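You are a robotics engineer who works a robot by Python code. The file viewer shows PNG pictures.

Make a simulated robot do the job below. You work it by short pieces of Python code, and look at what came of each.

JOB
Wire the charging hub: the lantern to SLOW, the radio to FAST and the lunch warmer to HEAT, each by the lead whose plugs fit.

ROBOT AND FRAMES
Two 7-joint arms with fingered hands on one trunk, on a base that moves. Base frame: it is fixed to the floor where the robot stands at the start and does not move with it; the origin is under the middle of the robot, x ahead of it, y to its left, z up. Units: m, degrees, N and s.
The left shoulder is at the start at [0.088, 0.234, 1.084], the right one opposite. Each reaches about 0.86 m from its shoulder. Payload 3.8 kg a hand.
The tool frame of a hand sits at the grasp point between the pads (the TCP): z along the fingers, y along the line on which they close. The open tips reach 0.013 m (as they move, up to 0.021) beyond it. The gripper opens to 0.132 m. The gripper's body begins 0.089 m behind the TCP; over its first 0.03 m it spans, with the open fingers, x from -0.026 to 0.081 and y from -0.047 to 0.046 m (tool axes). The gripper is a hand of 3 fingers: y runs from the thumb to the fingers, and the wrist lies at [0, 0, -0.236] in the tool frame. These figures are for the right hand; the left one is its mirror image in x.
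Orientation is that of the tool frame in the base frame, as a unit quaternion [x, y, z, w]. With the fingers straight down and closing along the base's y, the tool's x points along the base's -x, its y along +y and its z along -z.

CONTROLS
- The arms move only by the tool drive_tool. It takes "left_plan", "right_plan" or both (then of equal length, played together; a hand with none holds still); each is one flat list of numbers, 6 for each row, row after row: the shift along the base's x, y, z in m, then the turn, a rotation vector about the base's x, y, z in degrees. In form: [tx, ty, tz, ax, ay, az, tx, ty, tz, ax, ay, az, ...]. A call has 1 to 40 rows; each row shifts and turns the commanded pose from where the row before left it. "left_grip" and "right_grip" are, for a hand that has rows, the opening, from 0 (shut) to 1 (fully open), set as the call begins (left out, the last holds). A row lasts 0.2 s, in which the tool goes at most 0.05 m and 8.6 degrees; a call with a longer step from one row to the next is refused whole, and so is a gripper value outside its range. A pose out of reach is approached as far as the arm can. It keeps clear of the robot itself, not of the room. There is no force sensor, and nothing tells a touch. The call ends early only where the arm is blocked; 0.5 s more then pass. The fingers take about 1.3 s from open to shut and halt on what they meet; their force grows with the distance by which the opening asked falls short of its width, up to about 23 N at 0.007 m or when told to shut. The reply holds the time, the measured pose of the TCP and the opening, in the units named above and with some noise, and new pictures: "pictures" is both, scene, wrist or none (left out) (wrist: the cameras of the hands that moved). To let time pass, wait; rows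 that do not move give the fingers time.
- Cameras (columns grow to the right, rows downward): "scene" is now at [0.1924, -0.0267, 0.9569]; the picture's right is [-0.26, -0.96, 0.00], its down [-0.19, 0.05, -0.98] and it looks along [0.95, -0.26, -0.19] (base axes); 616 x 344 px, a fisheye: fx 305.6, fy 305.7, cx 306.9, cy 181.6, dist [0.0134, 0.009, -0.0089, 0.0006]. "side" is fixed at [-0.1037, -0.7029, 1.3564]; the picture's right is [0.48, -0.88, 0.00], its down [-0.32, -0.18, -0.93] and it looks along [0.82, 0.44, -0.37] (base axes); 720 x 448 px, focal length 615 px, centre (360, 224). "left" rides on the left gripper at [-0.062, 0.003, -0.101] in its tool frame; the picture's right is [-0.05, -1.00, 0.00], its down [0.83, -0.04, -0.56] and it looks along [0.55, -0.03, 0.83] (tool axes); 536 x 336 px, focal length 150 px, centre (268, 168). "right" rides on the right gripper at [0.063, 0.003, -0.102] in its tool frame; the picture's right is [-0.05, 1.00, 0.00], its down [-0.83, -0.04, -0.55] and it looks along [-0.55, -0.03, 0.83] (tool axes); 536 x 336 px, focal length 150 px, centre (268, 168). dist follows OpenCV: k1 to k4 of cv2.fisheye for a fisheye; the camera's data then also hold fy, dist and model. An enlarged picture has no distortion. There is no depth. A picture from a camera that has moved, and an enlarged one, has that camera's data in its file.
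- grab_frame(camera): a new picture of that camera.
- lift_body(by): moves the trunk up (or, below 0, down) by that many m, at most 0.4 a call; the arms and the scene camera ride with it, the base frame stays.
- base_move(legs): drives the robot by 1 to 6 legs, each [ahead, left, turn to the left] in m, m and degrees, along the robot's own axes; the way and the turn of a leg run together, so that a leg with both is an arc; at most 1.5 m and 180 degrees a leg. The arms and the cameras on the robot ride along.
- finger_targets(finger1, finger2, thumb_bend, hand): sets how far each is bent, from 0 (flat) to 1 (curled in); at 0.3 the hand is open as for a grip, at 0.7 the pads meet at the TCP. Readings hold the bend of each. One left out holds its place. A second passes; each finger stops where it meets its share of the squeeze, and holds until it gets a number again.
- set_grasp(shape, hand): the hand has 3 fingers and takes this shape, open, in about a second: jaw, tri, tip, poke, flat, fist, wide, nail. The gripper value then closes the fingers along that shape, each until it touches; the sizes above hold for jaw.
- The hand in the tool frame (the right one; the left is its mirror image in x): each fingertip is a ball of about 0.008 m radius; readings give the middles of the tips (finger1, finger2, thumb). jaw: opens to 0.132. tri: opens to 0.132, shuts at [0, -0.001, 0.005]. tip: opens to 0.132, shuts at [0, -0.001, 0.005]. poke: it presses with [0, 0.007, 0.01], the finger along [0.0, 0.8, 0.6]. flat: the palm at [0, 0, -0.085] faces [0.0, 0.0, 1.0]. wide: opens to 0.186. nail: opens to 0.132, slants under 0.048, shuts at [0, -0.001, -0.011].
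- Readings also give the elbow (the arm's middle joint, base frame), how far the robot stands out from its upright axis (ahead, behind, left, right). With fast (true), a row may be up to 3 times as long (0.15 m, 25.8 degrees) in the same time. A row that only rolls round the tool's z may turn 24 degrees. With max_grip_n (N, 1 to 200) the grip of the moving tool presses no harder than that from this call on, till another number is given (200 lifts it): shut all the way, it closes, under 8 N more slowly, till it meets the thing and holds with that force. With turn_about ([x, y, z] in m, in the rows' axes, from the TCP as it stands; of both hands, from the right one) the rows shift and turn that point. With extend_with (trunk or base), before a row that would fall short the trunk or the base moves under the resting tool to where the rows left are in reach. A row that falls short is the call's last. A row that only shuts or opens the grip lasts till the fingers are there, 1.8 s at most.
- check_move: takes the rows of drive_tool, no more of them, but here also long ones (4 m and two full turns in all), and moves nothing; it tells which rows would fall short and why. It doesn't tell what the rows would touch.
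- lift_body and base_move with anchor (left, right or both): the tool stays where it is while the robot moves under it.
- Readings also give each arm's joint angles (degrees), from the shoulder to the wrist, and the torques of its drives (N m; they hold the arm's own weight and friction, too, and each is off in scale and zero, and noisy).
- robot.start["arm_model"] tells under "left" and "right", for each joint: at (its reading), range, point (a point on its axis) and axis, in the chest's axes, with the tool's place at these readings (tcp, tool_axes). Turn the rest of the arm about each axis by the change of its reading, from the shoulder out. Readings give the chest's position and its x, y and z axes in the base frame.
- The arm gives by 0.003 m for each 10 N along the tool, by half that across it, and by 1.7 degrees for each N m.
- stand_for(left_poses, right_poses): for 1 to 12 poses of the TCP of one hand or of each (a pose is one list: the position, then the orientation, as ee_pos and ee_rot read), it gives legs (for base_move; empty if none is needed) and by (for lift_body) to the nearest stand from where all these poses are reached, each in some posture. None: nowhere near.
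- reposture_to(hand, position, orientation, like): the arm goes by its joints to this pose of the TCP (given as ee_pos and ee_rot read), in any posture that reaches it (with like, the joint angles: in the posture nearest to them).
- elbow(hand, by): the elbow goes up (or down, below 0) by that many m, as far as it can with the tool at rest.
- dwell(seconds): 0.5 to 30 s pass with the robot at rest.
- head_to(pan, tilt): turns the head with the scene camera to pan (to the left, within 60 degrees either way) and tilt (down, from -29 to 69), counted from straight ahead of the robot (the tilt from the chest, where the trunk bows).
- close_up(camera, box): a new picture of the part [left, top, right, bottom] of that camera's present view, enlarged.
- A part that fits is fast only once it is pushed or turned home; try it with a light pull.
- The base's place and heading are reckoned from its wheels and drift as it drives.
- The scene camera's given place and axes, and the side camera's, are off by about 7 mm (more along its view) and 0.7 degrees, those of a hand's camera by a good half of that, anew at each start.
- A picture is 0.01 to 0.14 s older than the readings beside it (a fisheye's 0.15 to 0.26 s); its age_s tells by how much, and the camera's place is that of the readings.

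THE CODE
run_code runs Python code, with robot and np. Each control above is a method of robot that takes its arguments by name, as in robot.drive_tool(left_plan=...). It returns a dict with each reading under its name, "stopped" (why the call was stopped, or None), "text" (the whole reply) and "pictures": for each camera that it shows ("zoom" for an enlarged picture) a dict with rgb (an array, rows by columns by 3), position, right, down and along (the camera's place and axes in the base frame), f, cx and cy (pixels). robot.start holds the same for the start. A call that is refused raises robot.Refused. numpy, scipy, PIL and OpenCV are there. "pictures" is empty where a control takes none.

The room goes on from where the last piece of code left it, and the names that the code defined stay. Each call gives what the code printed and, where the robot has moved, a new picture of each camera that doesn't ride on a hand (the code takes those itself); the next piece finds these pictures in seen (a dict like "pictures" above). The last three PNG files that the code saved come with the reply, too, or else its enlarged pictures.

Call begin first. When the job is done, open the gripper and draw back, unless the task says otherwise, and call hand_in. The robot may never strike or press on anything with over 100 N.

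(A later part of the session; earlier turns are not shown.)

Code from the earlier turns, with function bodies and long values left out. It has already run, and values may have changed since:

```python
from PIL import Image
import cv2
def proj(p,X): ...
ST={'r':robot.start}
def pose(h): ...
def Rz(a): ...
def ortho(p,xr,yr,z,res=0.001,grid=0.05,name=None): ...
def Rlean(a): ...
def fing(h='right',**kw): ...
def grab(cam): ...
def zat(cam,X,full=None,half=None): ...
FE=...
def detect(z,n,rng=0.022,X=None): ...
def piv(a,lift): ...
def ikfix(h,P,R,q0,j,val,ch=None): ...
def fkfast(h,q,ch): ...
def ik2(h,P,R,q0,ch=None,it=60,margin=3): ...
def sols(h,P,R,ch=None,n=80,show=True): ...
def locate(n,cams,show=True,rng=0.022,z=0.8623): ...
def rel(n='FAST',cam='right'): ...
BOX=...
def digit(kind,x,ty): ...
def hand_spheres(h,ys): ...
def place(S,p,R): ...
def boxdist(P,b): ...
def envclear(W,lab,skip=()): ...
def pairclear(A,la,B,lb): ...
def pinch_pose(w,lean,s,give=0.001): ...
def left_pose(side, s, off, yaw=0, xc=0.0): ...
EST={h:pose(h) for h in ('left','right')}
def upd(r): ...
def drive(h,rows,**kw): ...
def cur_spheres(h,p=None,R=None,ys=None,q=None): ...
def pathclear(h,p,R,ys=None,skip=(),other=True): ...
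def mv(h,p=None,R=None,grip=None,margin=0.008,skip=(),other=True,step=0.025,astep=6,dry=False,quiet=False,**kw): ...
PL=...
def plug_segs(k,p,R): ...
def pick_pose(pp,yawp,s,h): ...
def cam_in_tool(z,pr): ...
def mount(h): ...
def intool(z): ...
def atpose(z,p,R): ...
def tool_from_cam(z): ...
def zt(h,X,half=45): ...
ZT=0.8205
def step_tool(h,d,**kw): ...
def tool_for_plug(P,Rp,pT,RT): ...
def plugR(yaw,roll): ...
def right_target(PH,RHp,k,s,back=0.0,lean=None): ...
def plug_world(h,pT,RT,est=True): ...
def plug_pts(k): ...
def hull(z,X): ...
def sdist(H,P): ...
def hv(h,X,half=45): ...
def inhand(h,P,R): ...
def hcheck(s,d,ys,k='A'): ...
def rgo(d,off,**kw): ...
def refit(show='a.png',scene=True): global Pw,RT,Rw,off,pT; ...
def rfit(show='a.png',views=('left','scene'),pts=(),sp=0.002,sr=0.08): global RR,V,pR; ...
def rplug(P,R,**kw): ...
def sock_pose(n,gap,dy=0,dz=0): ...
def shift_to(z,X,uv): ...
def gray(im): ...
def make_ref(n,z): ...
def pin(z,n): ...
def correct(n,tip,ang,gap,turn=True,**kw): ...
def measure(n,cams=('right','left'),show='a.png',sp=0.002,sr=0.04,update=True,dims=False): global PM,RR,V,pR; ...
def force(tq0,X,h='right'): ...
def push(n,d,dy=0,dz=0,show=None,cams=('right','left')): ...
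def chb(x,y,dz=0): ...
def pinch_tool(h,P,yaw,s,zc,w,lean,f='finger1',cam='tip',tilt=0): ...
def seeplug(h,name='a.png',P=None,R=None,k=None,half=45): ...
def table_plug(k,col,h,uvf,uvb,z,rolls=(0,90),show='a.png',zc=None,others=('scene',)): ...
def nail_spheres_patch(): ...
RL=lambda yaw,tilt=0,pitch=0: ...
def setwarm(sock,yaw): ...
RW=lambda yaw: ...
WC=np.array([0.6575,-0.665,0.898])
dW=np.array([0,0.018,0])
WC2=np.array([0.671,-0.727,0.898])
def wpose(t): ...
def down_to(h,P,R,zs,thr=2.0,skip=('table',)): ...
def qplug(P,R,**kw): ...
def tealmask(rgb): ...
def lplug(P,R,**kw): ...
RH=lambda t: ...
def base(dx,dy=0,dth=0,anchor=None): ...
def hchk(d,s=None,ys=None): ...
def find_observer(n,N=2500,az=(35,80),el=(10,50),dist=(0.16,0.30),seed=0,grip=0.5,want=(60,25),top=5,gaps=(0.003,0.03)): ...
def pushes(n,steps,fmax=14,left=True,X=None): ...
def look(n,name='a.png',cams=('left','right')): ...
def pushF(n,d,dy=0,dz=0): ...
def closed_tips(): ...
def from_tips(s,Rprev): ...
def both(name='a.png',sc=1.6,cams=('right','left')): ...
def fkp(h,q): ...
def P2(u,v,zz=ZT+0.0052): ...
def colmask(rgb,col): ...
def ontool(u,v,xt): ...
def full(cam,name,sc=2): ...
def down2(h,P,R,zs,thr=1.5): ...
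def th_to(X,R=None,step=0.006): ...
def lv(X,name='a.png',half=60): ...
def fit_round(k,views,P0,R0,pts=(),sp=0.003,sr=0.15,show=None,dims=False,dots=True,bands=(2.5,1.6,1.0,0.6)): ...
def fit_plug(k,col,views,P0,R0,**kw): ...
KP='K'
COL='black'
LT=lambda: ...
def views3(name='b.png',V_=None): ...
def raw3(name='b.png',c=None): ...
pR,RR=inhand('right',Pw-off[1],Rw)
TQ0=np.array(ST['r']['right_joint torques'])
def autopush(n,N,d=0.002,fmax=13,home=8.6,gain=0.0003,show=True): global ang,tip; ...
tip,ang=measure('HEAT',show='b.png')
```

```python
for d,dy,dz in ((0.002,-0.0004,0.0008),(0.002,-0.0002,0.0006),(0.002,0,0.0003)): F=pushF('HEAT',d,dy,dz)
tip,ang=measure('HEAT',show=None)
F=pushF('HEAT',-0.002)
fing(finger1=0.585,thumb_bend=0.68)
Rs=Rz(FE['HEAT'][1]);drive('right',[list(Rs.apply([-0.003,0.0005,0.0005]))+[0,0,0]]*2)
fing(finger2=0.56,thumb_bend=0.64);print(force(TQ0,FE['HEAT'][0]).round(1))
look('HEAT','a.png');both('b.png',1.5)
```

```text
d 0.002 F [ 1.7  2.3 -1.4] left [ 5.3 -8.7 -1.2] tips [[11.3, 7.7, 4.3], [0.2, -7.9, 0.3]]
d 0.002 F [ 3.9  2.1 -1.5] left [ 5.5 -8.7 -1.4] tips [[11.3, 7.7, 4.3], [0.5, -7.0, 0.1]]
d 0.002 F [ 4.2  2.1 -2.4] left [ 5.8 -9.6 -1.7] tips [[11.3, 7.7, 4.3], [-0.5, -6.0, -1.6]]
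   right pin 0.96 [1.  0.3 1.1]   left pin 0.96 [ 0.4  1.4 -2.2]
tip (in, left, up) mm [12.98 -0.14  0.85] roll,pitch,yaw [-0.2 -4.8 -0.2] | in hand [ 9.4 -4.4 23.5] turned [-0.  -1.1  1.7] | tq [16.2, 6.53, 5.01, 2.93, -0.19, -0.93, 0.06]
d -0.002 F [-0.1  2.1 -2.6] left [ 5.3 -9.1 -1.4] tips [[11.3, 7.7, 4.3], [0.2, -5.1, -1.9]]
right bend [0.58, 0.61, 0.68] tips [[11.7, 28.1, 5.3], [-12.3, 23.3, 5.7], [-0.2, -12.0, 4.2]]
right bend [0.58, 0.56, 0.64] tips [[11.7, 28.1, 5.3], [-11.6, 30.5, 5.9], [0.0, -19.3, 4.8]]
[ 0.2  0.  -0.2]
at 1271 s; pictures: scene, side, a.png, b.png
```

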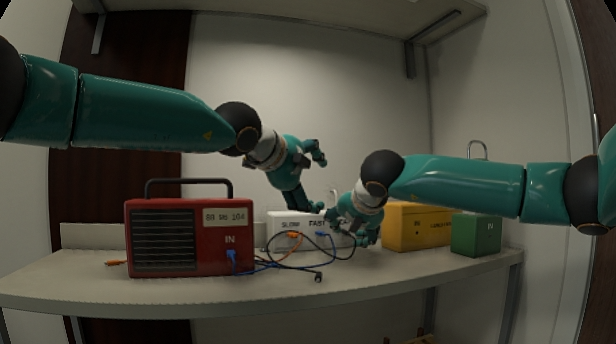

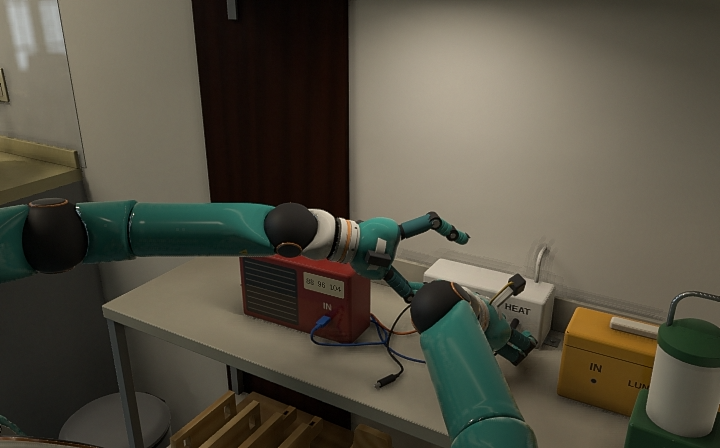

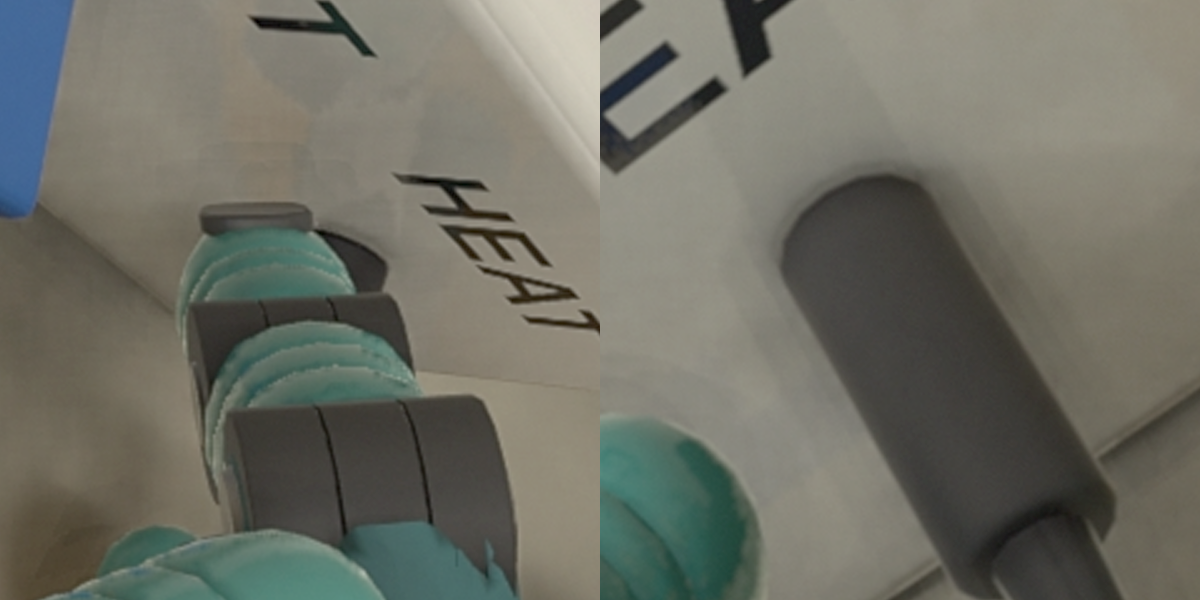

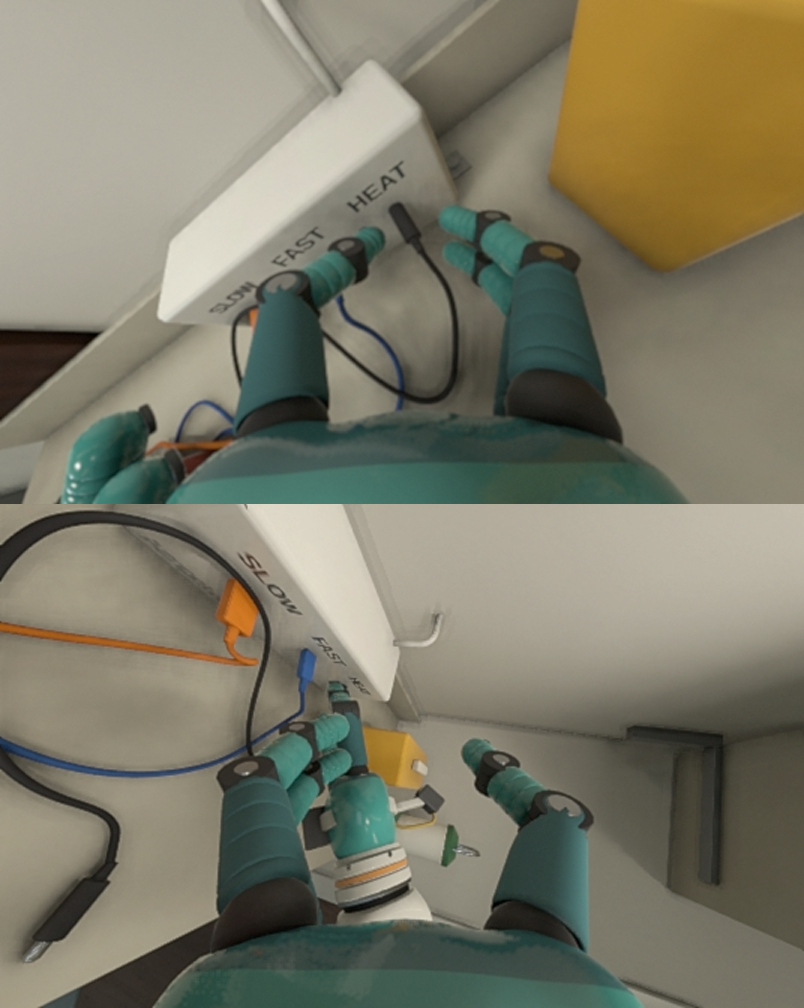

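```python
mv('left',EST['left'][0]+[-0.005,0.015,0.012],quiet=True)
g=grab('right');u=g['position']-(FE['HEAT'][0]+[-0.02,0,0]);u/=np.linalg.norm(u)
drive('right',[list(u*0.008)+[0,0,0]]*5);upd(robot.dwell(seconds=0.5))
def depth(n,k,col,cams=('right','left'),show='a.png'):
    global KP,COL,pR,RR
    sv=(KP,COL,pR,RR);KP,COL=k,col;pR,RR=inhand('right',*sock_pose(n,-PL[k]['sl']+0.0003))
    out=measure(n,cams,show=show,update=False);KP,COL,pR,RR=sv;return out
depth('HEAT','K','black')
drive('right',[list(u*0.015)+[0,0,0]]*4);upd(robot.dwell(seconds=0.5));g=full('right','b.png',1.6)
BOX['hplug']=((0.71,-0.535),(0.026,0.007),-2.15,(0.845,0.868))
```

```text
right pin 0.96 [ 1. -0.  1.]   left pin 0.97 [ 0.5  1.4 -2.1]
tip (in, left, up) mm [8.73 0.07 0.54] roll,pitch,yaw [-0.  -4.2  0.7] | in hand [-8.6 -4.3 61.8] turned [-0.  -4.2  0.7] | tq [15.22, 8.95, 6.15, 2.21, -0.55, -0.4, 0.05]
at 1275 s; pictures: scene, side, a.png, b.png
```

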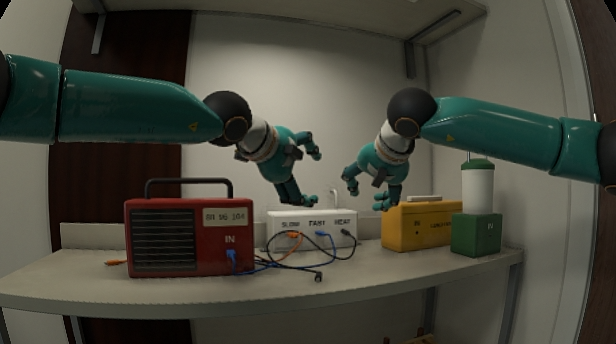

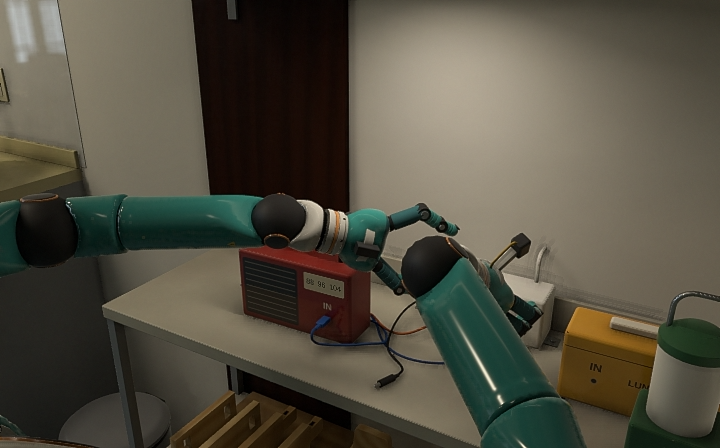

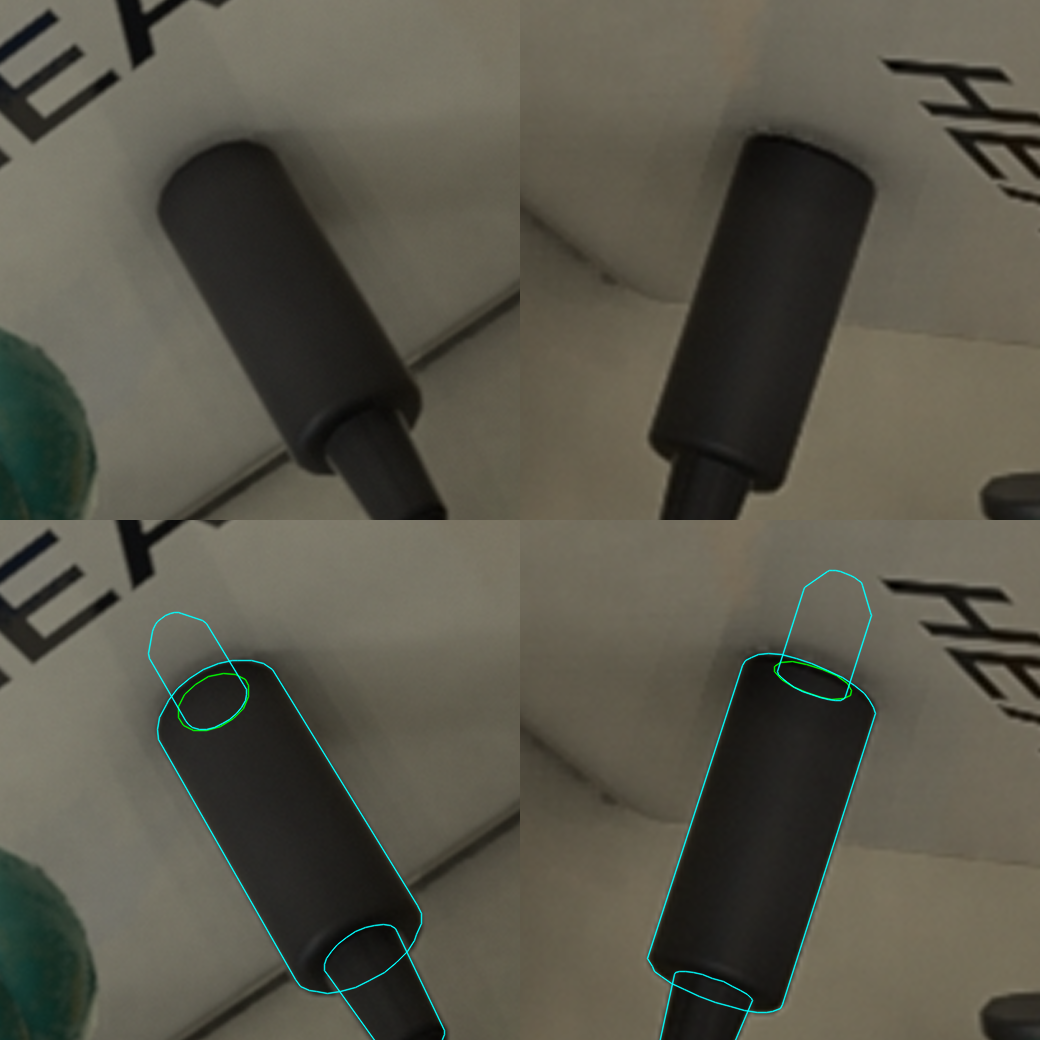

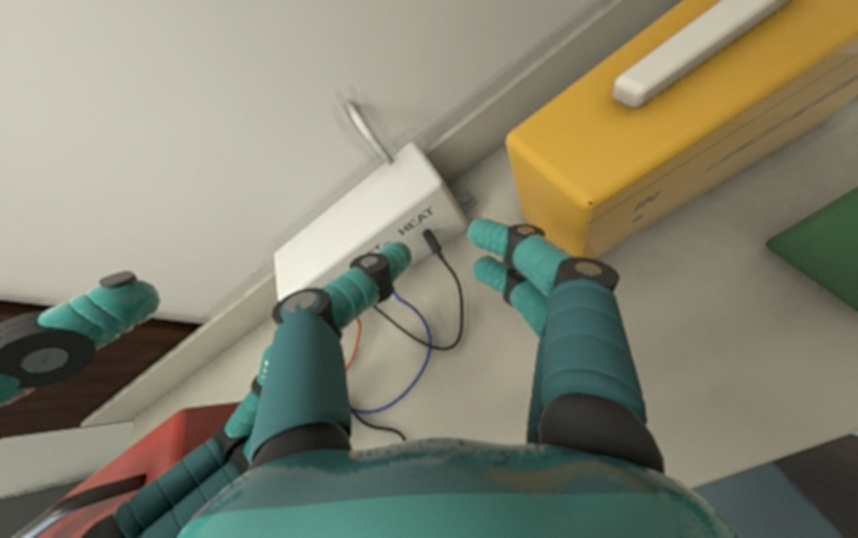

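```python
gA=grab('right')
mv('left',[0.62,-0.38,1.03],quiet=True);mv('left',[0.47,-0.30,1.0],RL(95,15,-15),grip=0.3)
mv('right',[0.60,-0.57,1.02],Rz(-20)*Rlean(35),grip=0.5)
print(ST['r']['right_elbow'],ST['r']['left_elbow'])
for h in ('left','right'):
    W,lab,q=cur_spheres(h)
    for t in (0.5,1):
        W2=W.copy();W2[:,:3]+=np.array([0.13,0.02,0])*t;print(h,t,{k:(round(v[0]*1000),v[1]) for k,v in envclear(W2,lab).items() if v[0]<0.06})
print(RW(0).as_matrix().round(2),dW,WC,WC2)
sols('right',[0.68,-0.66,1.0],RW(0),ch=chb(0.072,-0.182),n=40);
```

```text
left [ 0.4714 -0.3016  0.9992] err [ 1.4 -1.6 -0.8] [-0.3 -0.4 -0.1] open 0.0399 q [120, 32, -58, 89, -99, 91, 85] {}
right [ 0.6001 -0.5698  1.0201] err [0.1 0.2 0.1] [0.  0.  0.1] open 0.0653 q [93, 73, -35, 92, -120, 96, -38] {}
[0.251, -0.673, 1.0834] [0.3481, 0.0364, 1.1236]
left 0.5 {}
left 1 {'radio': (39, 'f1'), 'rhandle': (15, 'th')}
right 0.5 {}
right 1 {}
[[ 0.   -1.    0.  ]
 [-0.97 -0.   -0.26]
 [ 0.26  0.   -0.97]] [0.    0.018 0.   ] [ 0.6575 -0.665   0.898 ] [ 0.671 -0.727  0.898]
   [ 112.   23.   62.   58.  -70. -112.  129.] elbow [ 0.48 -0.43  1.08]
   [117.  21.  72.  58.  99. 106. -53.] elbow [ 0.48 -0.41  1.1 ]
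   [ 110.   72.  -58.   58. -108.  111.    6.] elbow [ 0.4  -0.63  1.13]
   [ 129.   20.   95.   58. -104.  -92.  128.] elbow [ 0.48 -0.39  1.15]
   [126.  75. -90.  58. -89. 100.   8.] elbow [ 0.39 -0.62  1.18]
   [ 144.   72. -126.   58.  -70.   88.    6.] elbow [ 0.38 -0.6   1.23]
   [151.  33. 144.  57.  23.  70. -34.] elbow [ 0.43 -0.43  1.26]
at 1281 s; pictures: scene, side
```

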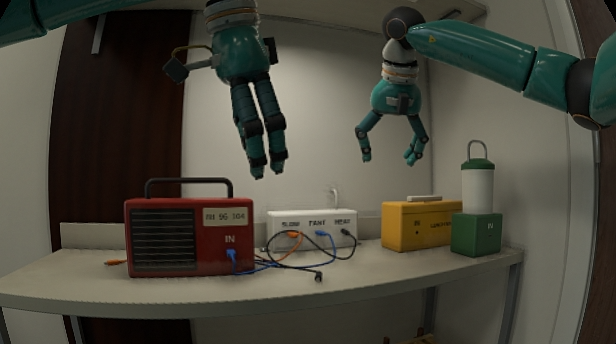

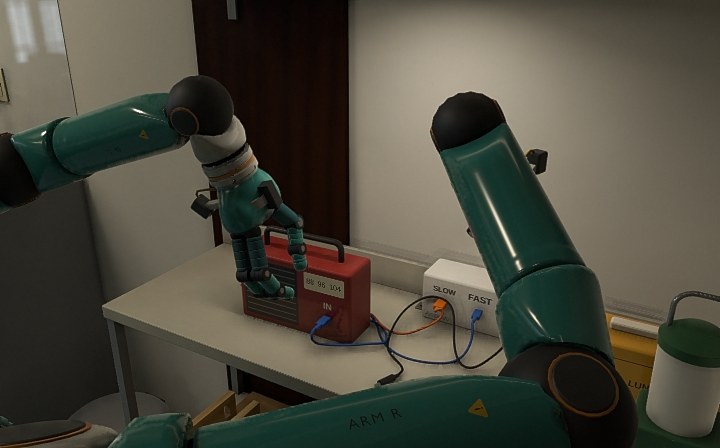

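```python
mv('left',[0.43,-0.33,1.0],quiet=True);mv('right',[0.56,-0.58,1.02],Rz(-50)*Rlean(20),quiet=True)
base(0.13,0.02)
mv('right',[0.69,-0.585,1.01],RW(0),grip=0.85);upd(robot.dwell(seconds=0.5))
gB=full('right','b.png',1.6)
a=ortho(gB,(0.60,0.82),(-0.72,-0.50),0.906,res=0.0004,grid=0.02);b=ortho(gB,(0.60,0.82),(-0.72,-0.50),ZT,res=0.0004,grid=0.02);Image.fromarray(np.hstack([a,b])).save('a.png');print(gB['position'])
```

```text
base [0.068, -0.1852, 0.2] [0.671, 0.28, 0.304, 0.523] L [0.5587, -0.3101, 1.0002] R [0.6883, -0.5599, 1.0208]
right [ 0.6902 -0.5872  1.0114] err [ 0.2 -2.2  1.4] [-0.3 -0.2 -0.2] open 0.1129 q [120, 68, -75, 61, -96, 108, 18] {}
[ 0.6884 -0.6216  1.1319]
at 1288 s; pictures: scene, side, b.png, a.png
```

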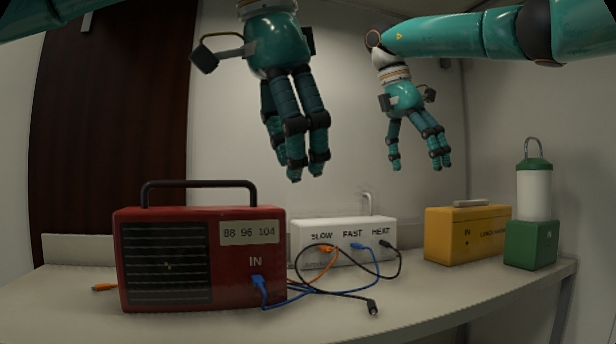

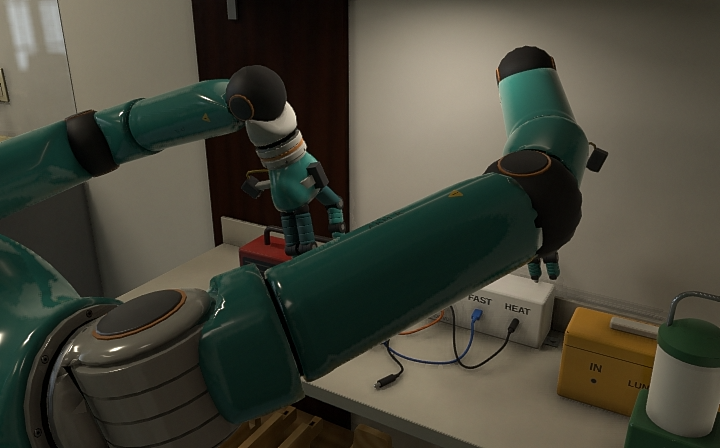

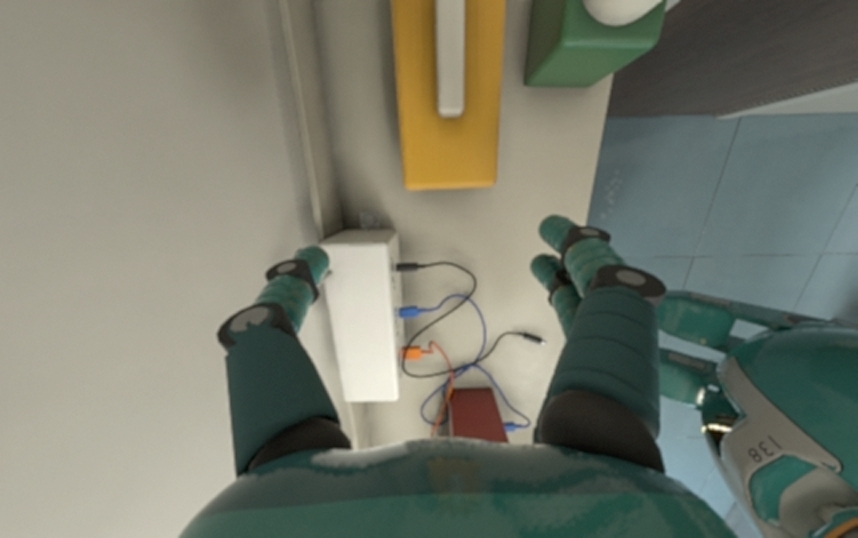

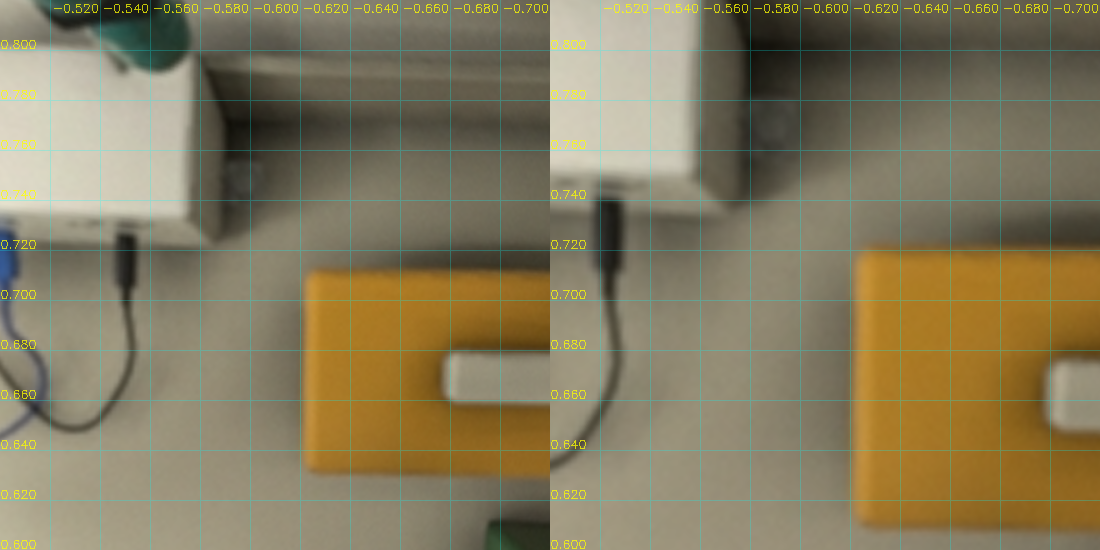

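```python
setwarm([0.6355,-0.666],-1.3)
G0=np.array([0.6715,-0.701,0.898])
mv('right',[G0[0],G0[1]+0.02,0.985],RW(-1.3),grip=0.85)
mv('right',[G0[0],G0[1]+0.008,0.93],skip=('warm','whandle'),step=0.012);upd(robot.dwell(seconds=0.5));g=full('right','a.png',1.5)
W,lab,_=cur_spheres('right',G0,RW(-1.3));print({k:(round(v[0]*1000),v[1]) for k,v in envclear(W,lab).items() if v[0]<0.04})
```

```text
right [ 0.672  -0.6809  0.9845] err [ 0.5  0.1 -0.5] [ 0.1 -0.1 -0.2] open 0.1129 q [115, 76, -75, 59, -97, 103, 8] {}
right [ 0.6697 -0.6935  0.9299] err [-1.8 -0.5 -0.1] [-0.1 -0.1 -0.1] open 0.1129 q [108, 78, -75, 62, -97, 96, 10] {}
{'warm': (10, 'f2'), 'whandle': (27, 'f2'), 'lbase': (20, 'f1'), 'ltop': (26, 'f1')}
at 1291 s; pictures: scene, side, a.png
```

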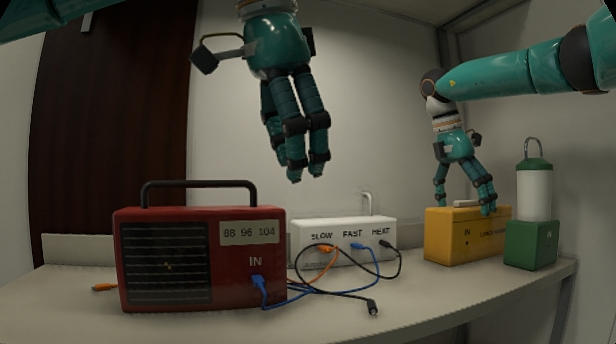

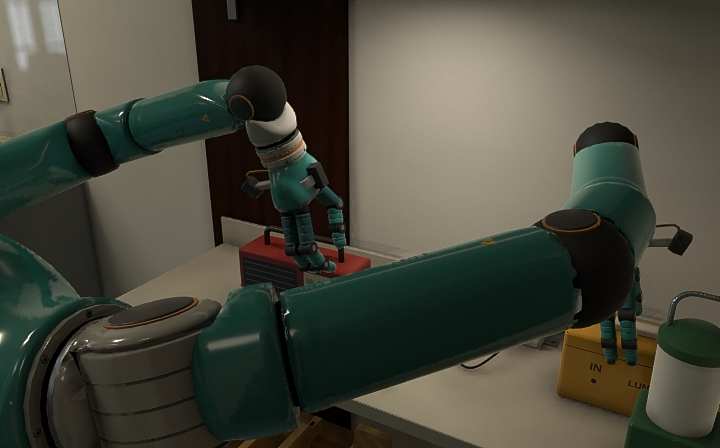

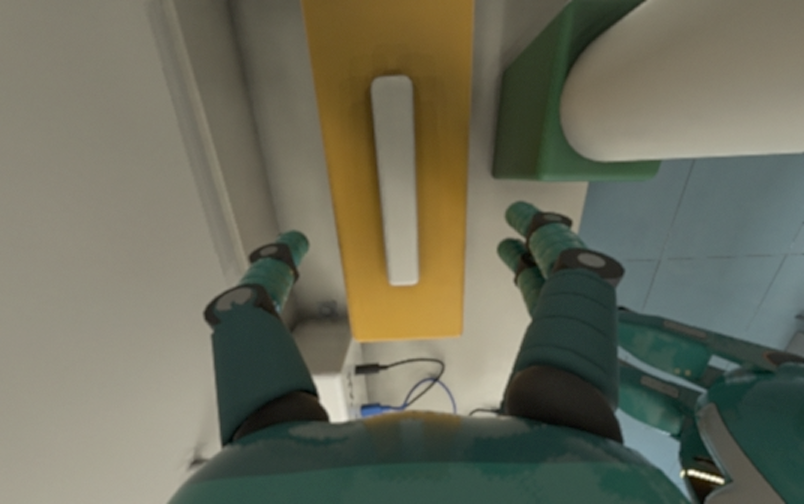

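```python
SK=('warm','whandle')
mv('right',G0,skip=SK,step=0.01,quiet=True)
drive('right',[[0]*6]*3,right_grip=0.62,max_grip_n=15);r=drive('right',[[0]*6]*5,right_grip=0.45,max_grip_n=15);print(r['right_opening'])
mv('right',G0+[0.012,0.069,0],RW(0),skip=SK,step=0.005,astep=1);r=upd(robot.dwell(seconds=0.5));print(r['right_opening'])
gB=full('right','b.png',1.5)
a=ortho(gB,(0.62,0.80),(-0.68,-0.50),0.906,res=0.0004,grid=0.02);b=ortho(gB,(0.62,0.80),(-0.68,-0.50),0.93,res=0.0004,grid=0.02);Image.fromarray(np.hstack([a,b])).save('a.png');print(gB['position'])
```

```text
0.0731
right [ 0.682  -0.6368  0.8974] err [-1.5 -4.8 -0.6] [-0.3  0.3 -0.5] open 0.073 q [106, 73, -75, 66, -98, 95, 18] {}
0.073
[ 0.68   -0.6733  1.0197]
at 1300 s; pictures: scene, side, b.png, a.png
```

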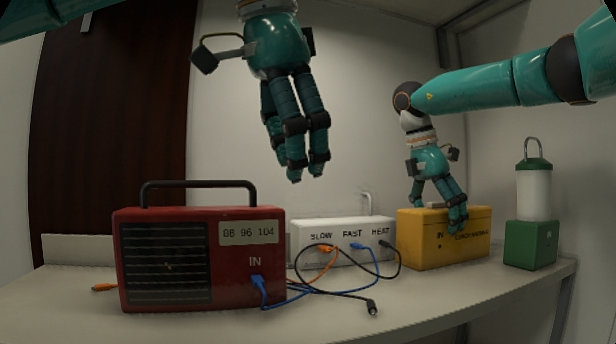

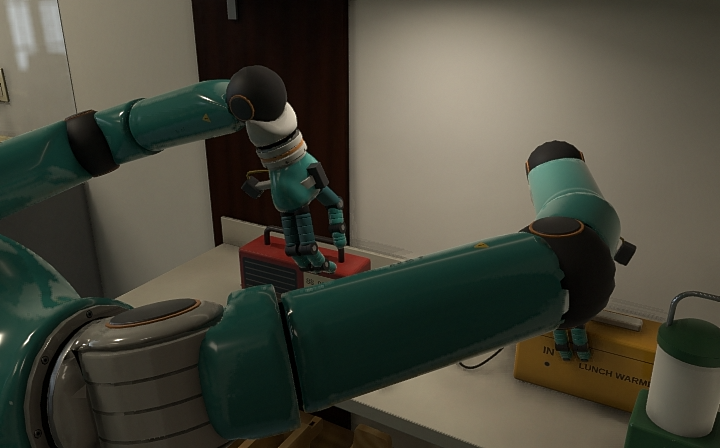

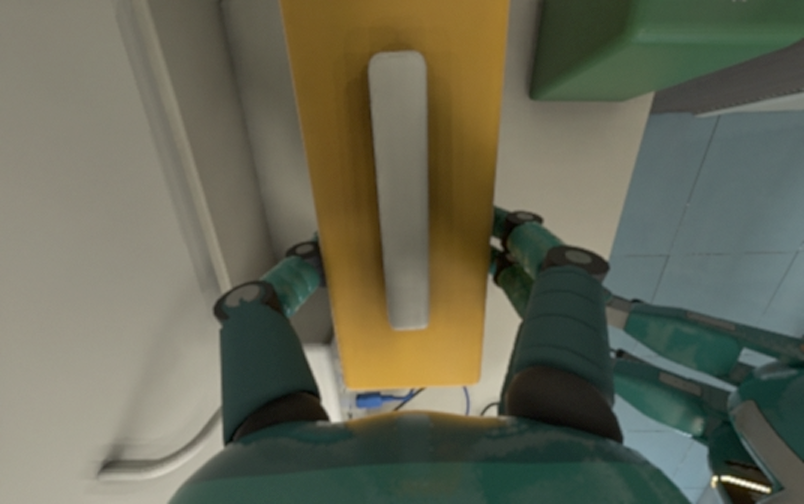

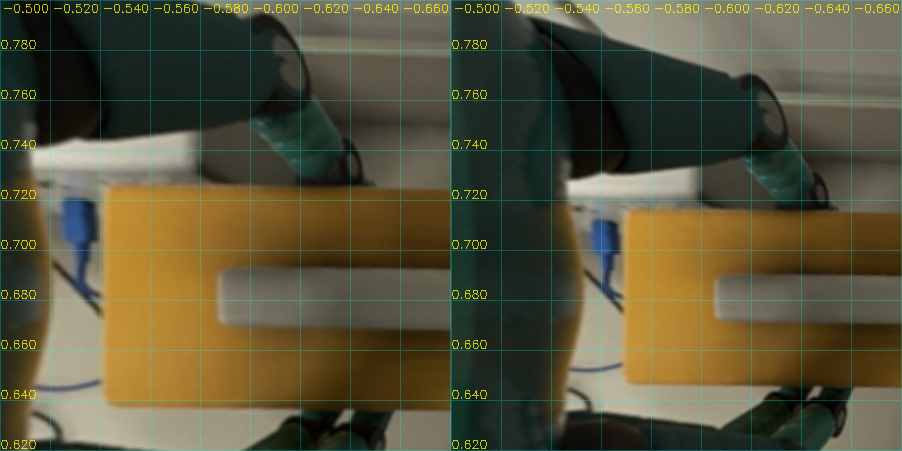

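```python
z=zat('scene',[0.68,-0.56,0.865],half=50)
def face_ortho(z,x,yr,zr,res=0.0003):
    ys=np.arange(yr[1],yr[0],-res);zs=np.arange(zr[1],zr[0],-res);Z,Y=np.meshgrid(zs,ys,indexing='ij')
    uv=proj(z,np.stack([np.full(Y.size,x),Y.ravel(),Z.ravel()],1)).reshape(Y.shape+(2,)).astype(np.float32);im=cv2.remap(np.ascontiguousarray(z['rgb']),uv[...,0],uv[...,1],cv2.INTER_CUBIC)
    im=(255*(im/255.)**0.7).astype(np.uint8)
    for y in np.arange(np.ceil(yr[0]/0.02)*0.02,yr[1],0.02):
        j=int((yr[1]-y)/res);cv2.line(im,(j,0),(j,im.shape[0]),(0,255,255),1);cv2.putText(im,'%.2f'%y,(j+2,12),0,0.4,(255,255,0),1)
    return im
Image.fromarray(np.vstack([face_ortho(z,x,(-0.64,-0.46),(0.81,0.935)) for x in (0.647,0.719,0.734)])).save('a.png')
```

```text
at 1300 s; pictures: a.png
```

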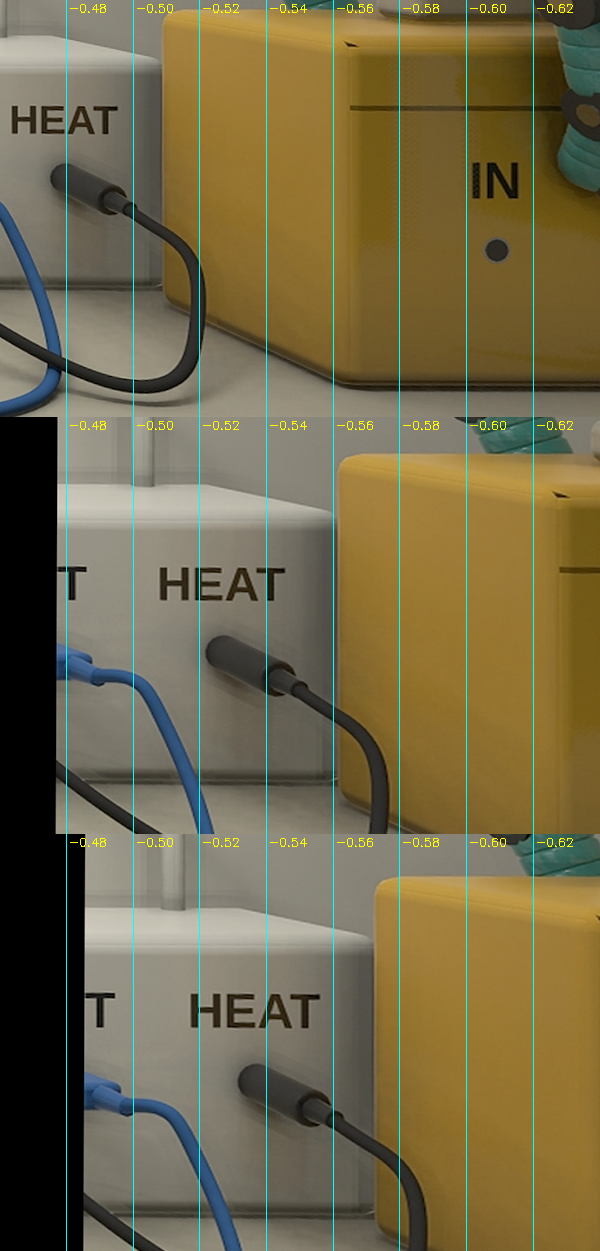

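```python
TQ0=np.array(ST['r']['right_joint torques'])
drive('right',[[0.002,0.003,0,0,0,0.15]]*4);r=upd(robot.dwell(seconds=0.5));print(r['right_ee_pos'],force(TQ0,EST['right'][0]).round(1))
for i in range(8):
    drive('right',[[0.001,0,0,0,0,0]]*2);r=upd(robot.dwell(seconds=0.5));F=force(TQ0,EST['right'][0]);print(r['right_ee_pos'],F.round(1),pose('right')[1].as_euler('ZYX',degrees=True).round(1))
    if F[0]>9: break
gB=full('right','b.png',1.5)
z=zat('scene',[0.68,-0.56,0.865],half=50);Image.fromarray(np.vstack([face_ortho(z,x,(-0.64,-0.46),(0.81,0.935)) for x in (0.661,0.733)])).save('a.png')
```

```text
[0.6881, -0.6239, 0.8962] [ 1.6 -1.7  1.7]
[0.6908, -0.6227, 0.8963] [ 5.1 -2.9  0.1] [-89.8 -15.  179.6]
[0.6907, -0.623, 0.8964] [ 6.  -3.2 -0. ] [-89.8 -15.  179.5]
[0.6935, -0.6238, 0.8982] [ 6.7 -4.2 -0.1] [-89.9 -14.8 179.5]
[0.6949, -0.6214, 0.8967] [ 5.6 -5.   0.2] [-89.8 -14.9 179.6]
[0.696, -0.622, 0.8964] [ 6.8 -4.8 -0.3] [-89.8 -14.8 179.5]
[0.6978, -0.6211, 0.8974] [ 8.9 -6.   0. ] [-89.5 -14.8 179.4]
[0.6992, -0.6221, 0.8969] [11.8 -6.   1.7] [-89.4 -14.9 179.4]
at 1310 s; pictures: scene, side, b.png, a.png
```

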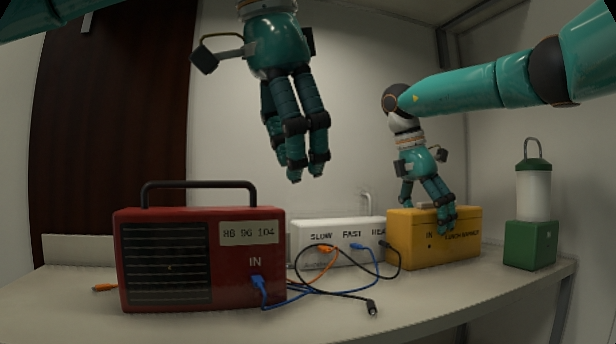

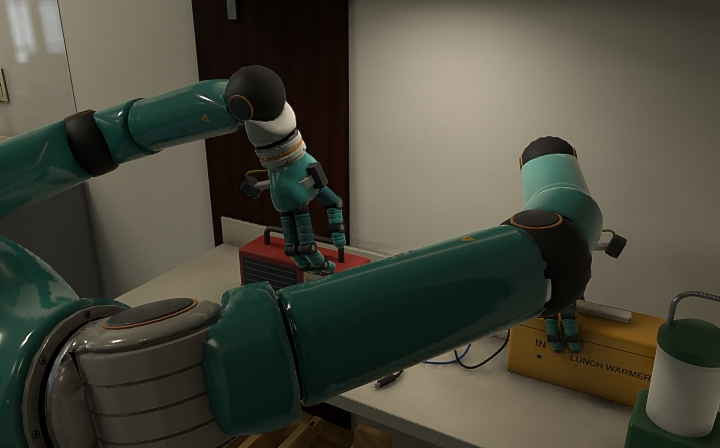

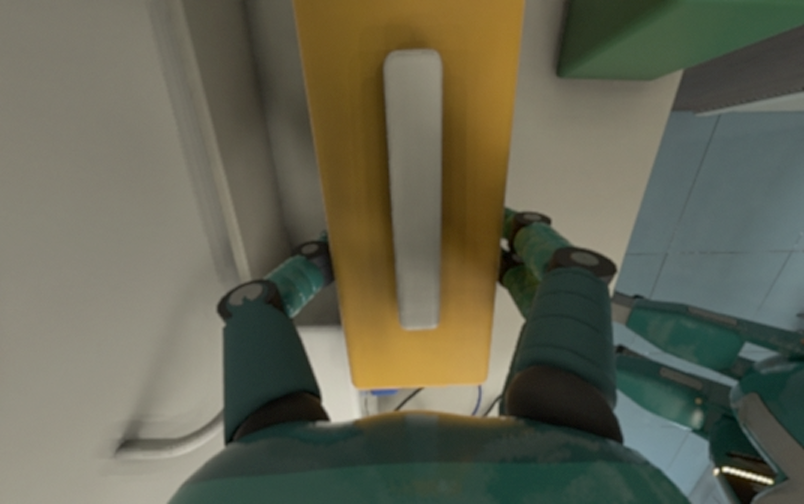

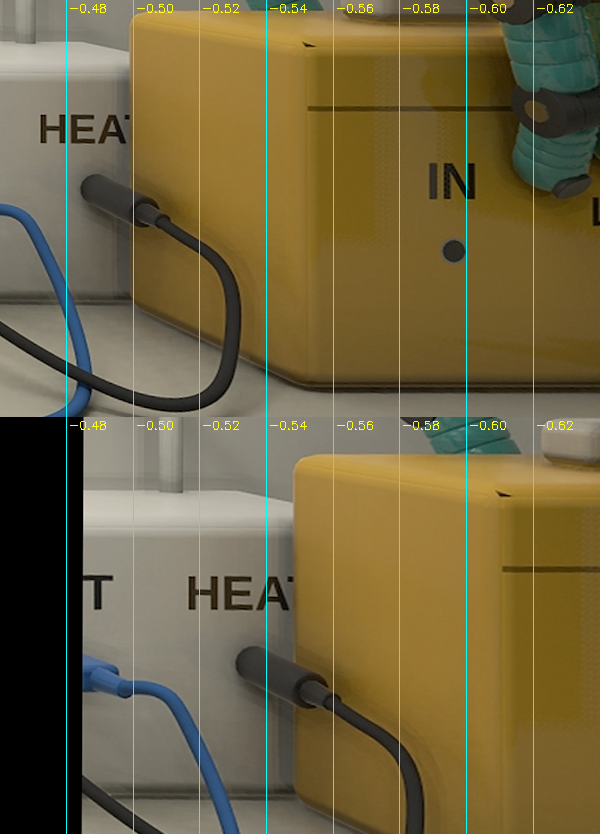

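```python
drive('right',[[-0.002,0,0,0,0,0]]*2)
drive('right',[[0]*6]*3,right_grip=0.62);drive('right',[[0]*6]*3,right_grip=0.78)
setwarm([0.661,-0.596],0.3)
p,R=EST['right'];mv('right',p+[0,0.02,0.085],skip=SK,step=0.012,margin=0.003);upd(robot.dwell(seconds=0.5))
gB=grab('right');Image.fromarray(ortho(gB,(0.62,0.80),(-0.76,-0.50),0.926,res=0.0003,grid=0.02)).save('a.png');print(gB['position'])
z=zat('scene',FE['warm'][0],half=26);uv,s,o=detect(z,'warm',0.015);print(s,o)
```

```text
right [ 0.6992 -0.5994  0.9818] err [-2.4 -0.1 -0.5] [-0.1  0.1 -0. ] open 0.1052 q [116, 67, -73, 58, -98, 105, 14] {}
[ 0.6985 -0.6373  1.1037]
0.9853480458259583 (np.float32(0.00032326486), np.float32(-0.0021955855))
at 1315 s; pictures: scene, side, a.png
```

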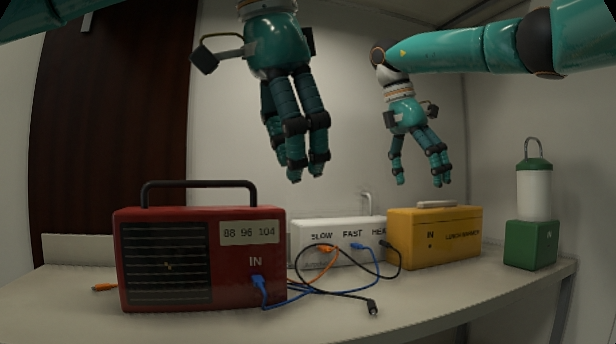

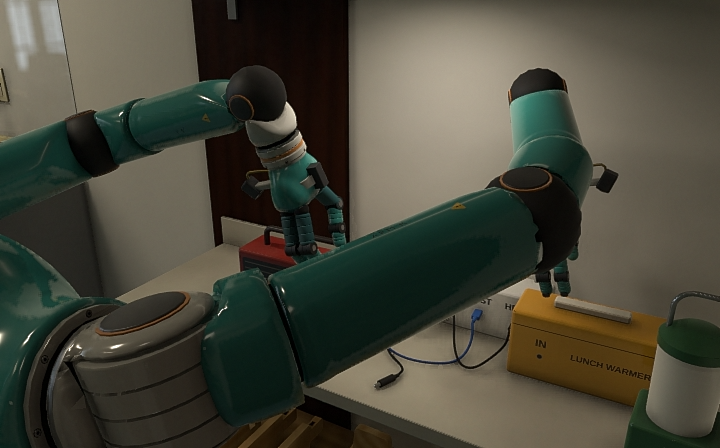

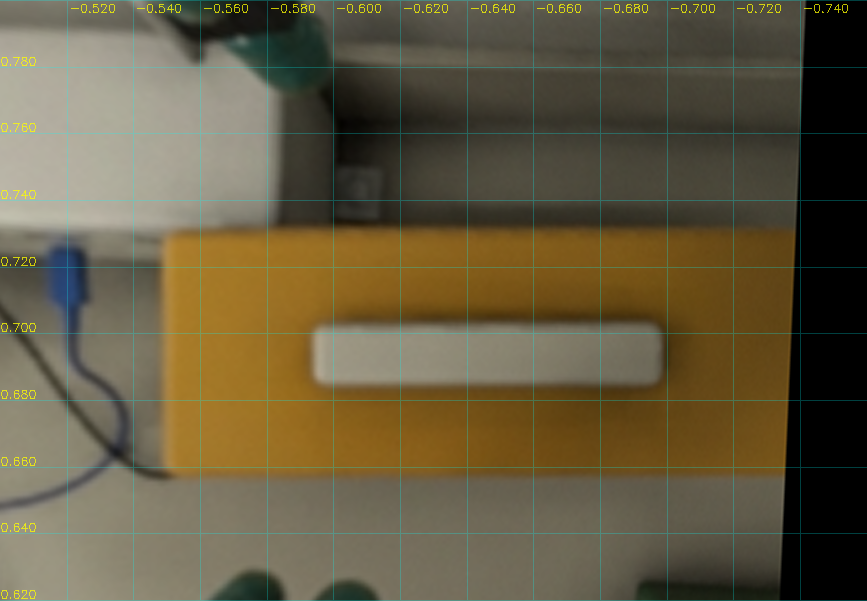

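```python
setwarm([0.6585,-0.595],0.0);BOX['warm']=((0.6945,-0.647),(0.037,0.099),0,(0.821,0.93));BOX['whandle']=((0.6945,-0.647),(0.01,0.051),0,(0.821,0.942))
mv('right',[0.70,-0.61,1.02],Rz(-55)*Rlean(25),grip=0.4,quiet=True)
mv('left',[0.545,-0.385,0.97],RL(160),quiet=True)
r=upd(robot.set_grasp(shape='nail',hand='left'));r=drive('left',[[0]*6]*5,left_grip=0.16,max_grip_n=5)
mv('left',[0.565,-0.395,0.88],RL(165));upd(robot.dwell(seconds=0.5))
g=full('left','b.png',1.6);z=hv('left',[0.55,-0.395,0.826],70);ortho(z,(0.49,0.62),(-0.46,-0.33),ZT+0.0053,res=0.0002,grid=0.02,name='a.png');
```

```text
left [ 0.5649 -0.3952  0.8785] err [-0.1 -0.2 -1.5] [0.3 0.2 0.1] open 0.0209 q [125, -5, -66, 36, -96, 95, 141] {}
at 1325 s; pictures: scene, side, b.png, a.png
```

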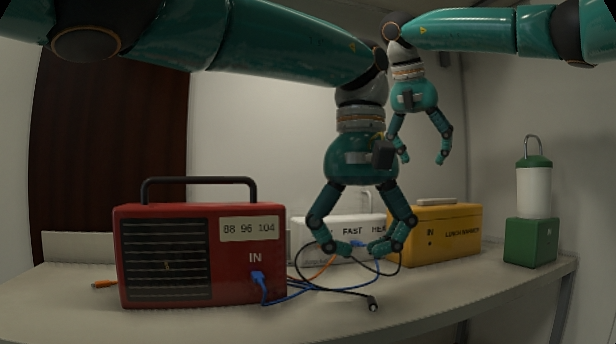

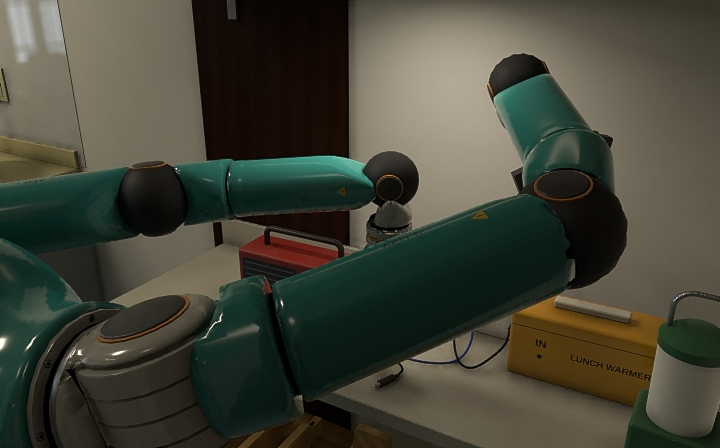

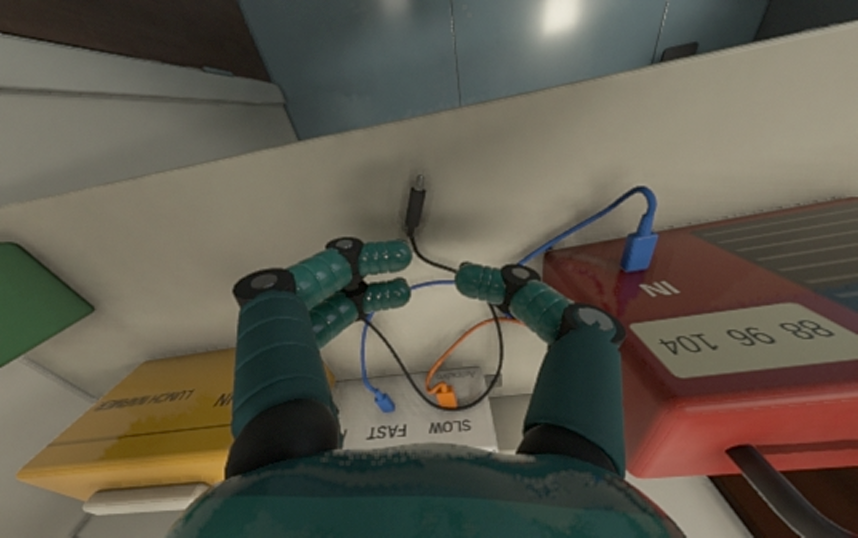

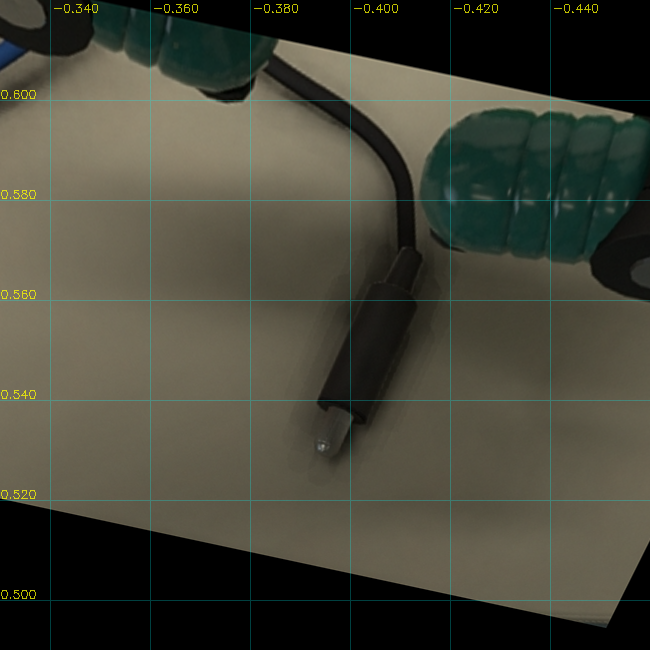

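```python
Pw=np.array([0.5375,-0.3985,ZT+0.0054]);yw=157.0;Rw=plugR(yw,0);Pt,Rt=pick_pose(Pw,yw,-0.012,0.0085)
mv('left',[Pt[0],Pt[1],0.842],Rt,skip=('table',));upd(robot.dwell(seconds=0.5))
seeplug('left','a.png');z=hv('left',Pw+Rw.apply([-0.01,0,0]),45)
```

```text
left [ 0.5485 -0.4037  0.8431] err [-0.  -0.5  1.1] [-0.2 -0.1 -0.1] open 0.0209 q [121, -5, -68, 42, -97, 92, 137] {}
at 1327 s; pictures: scene, side, a.png
```

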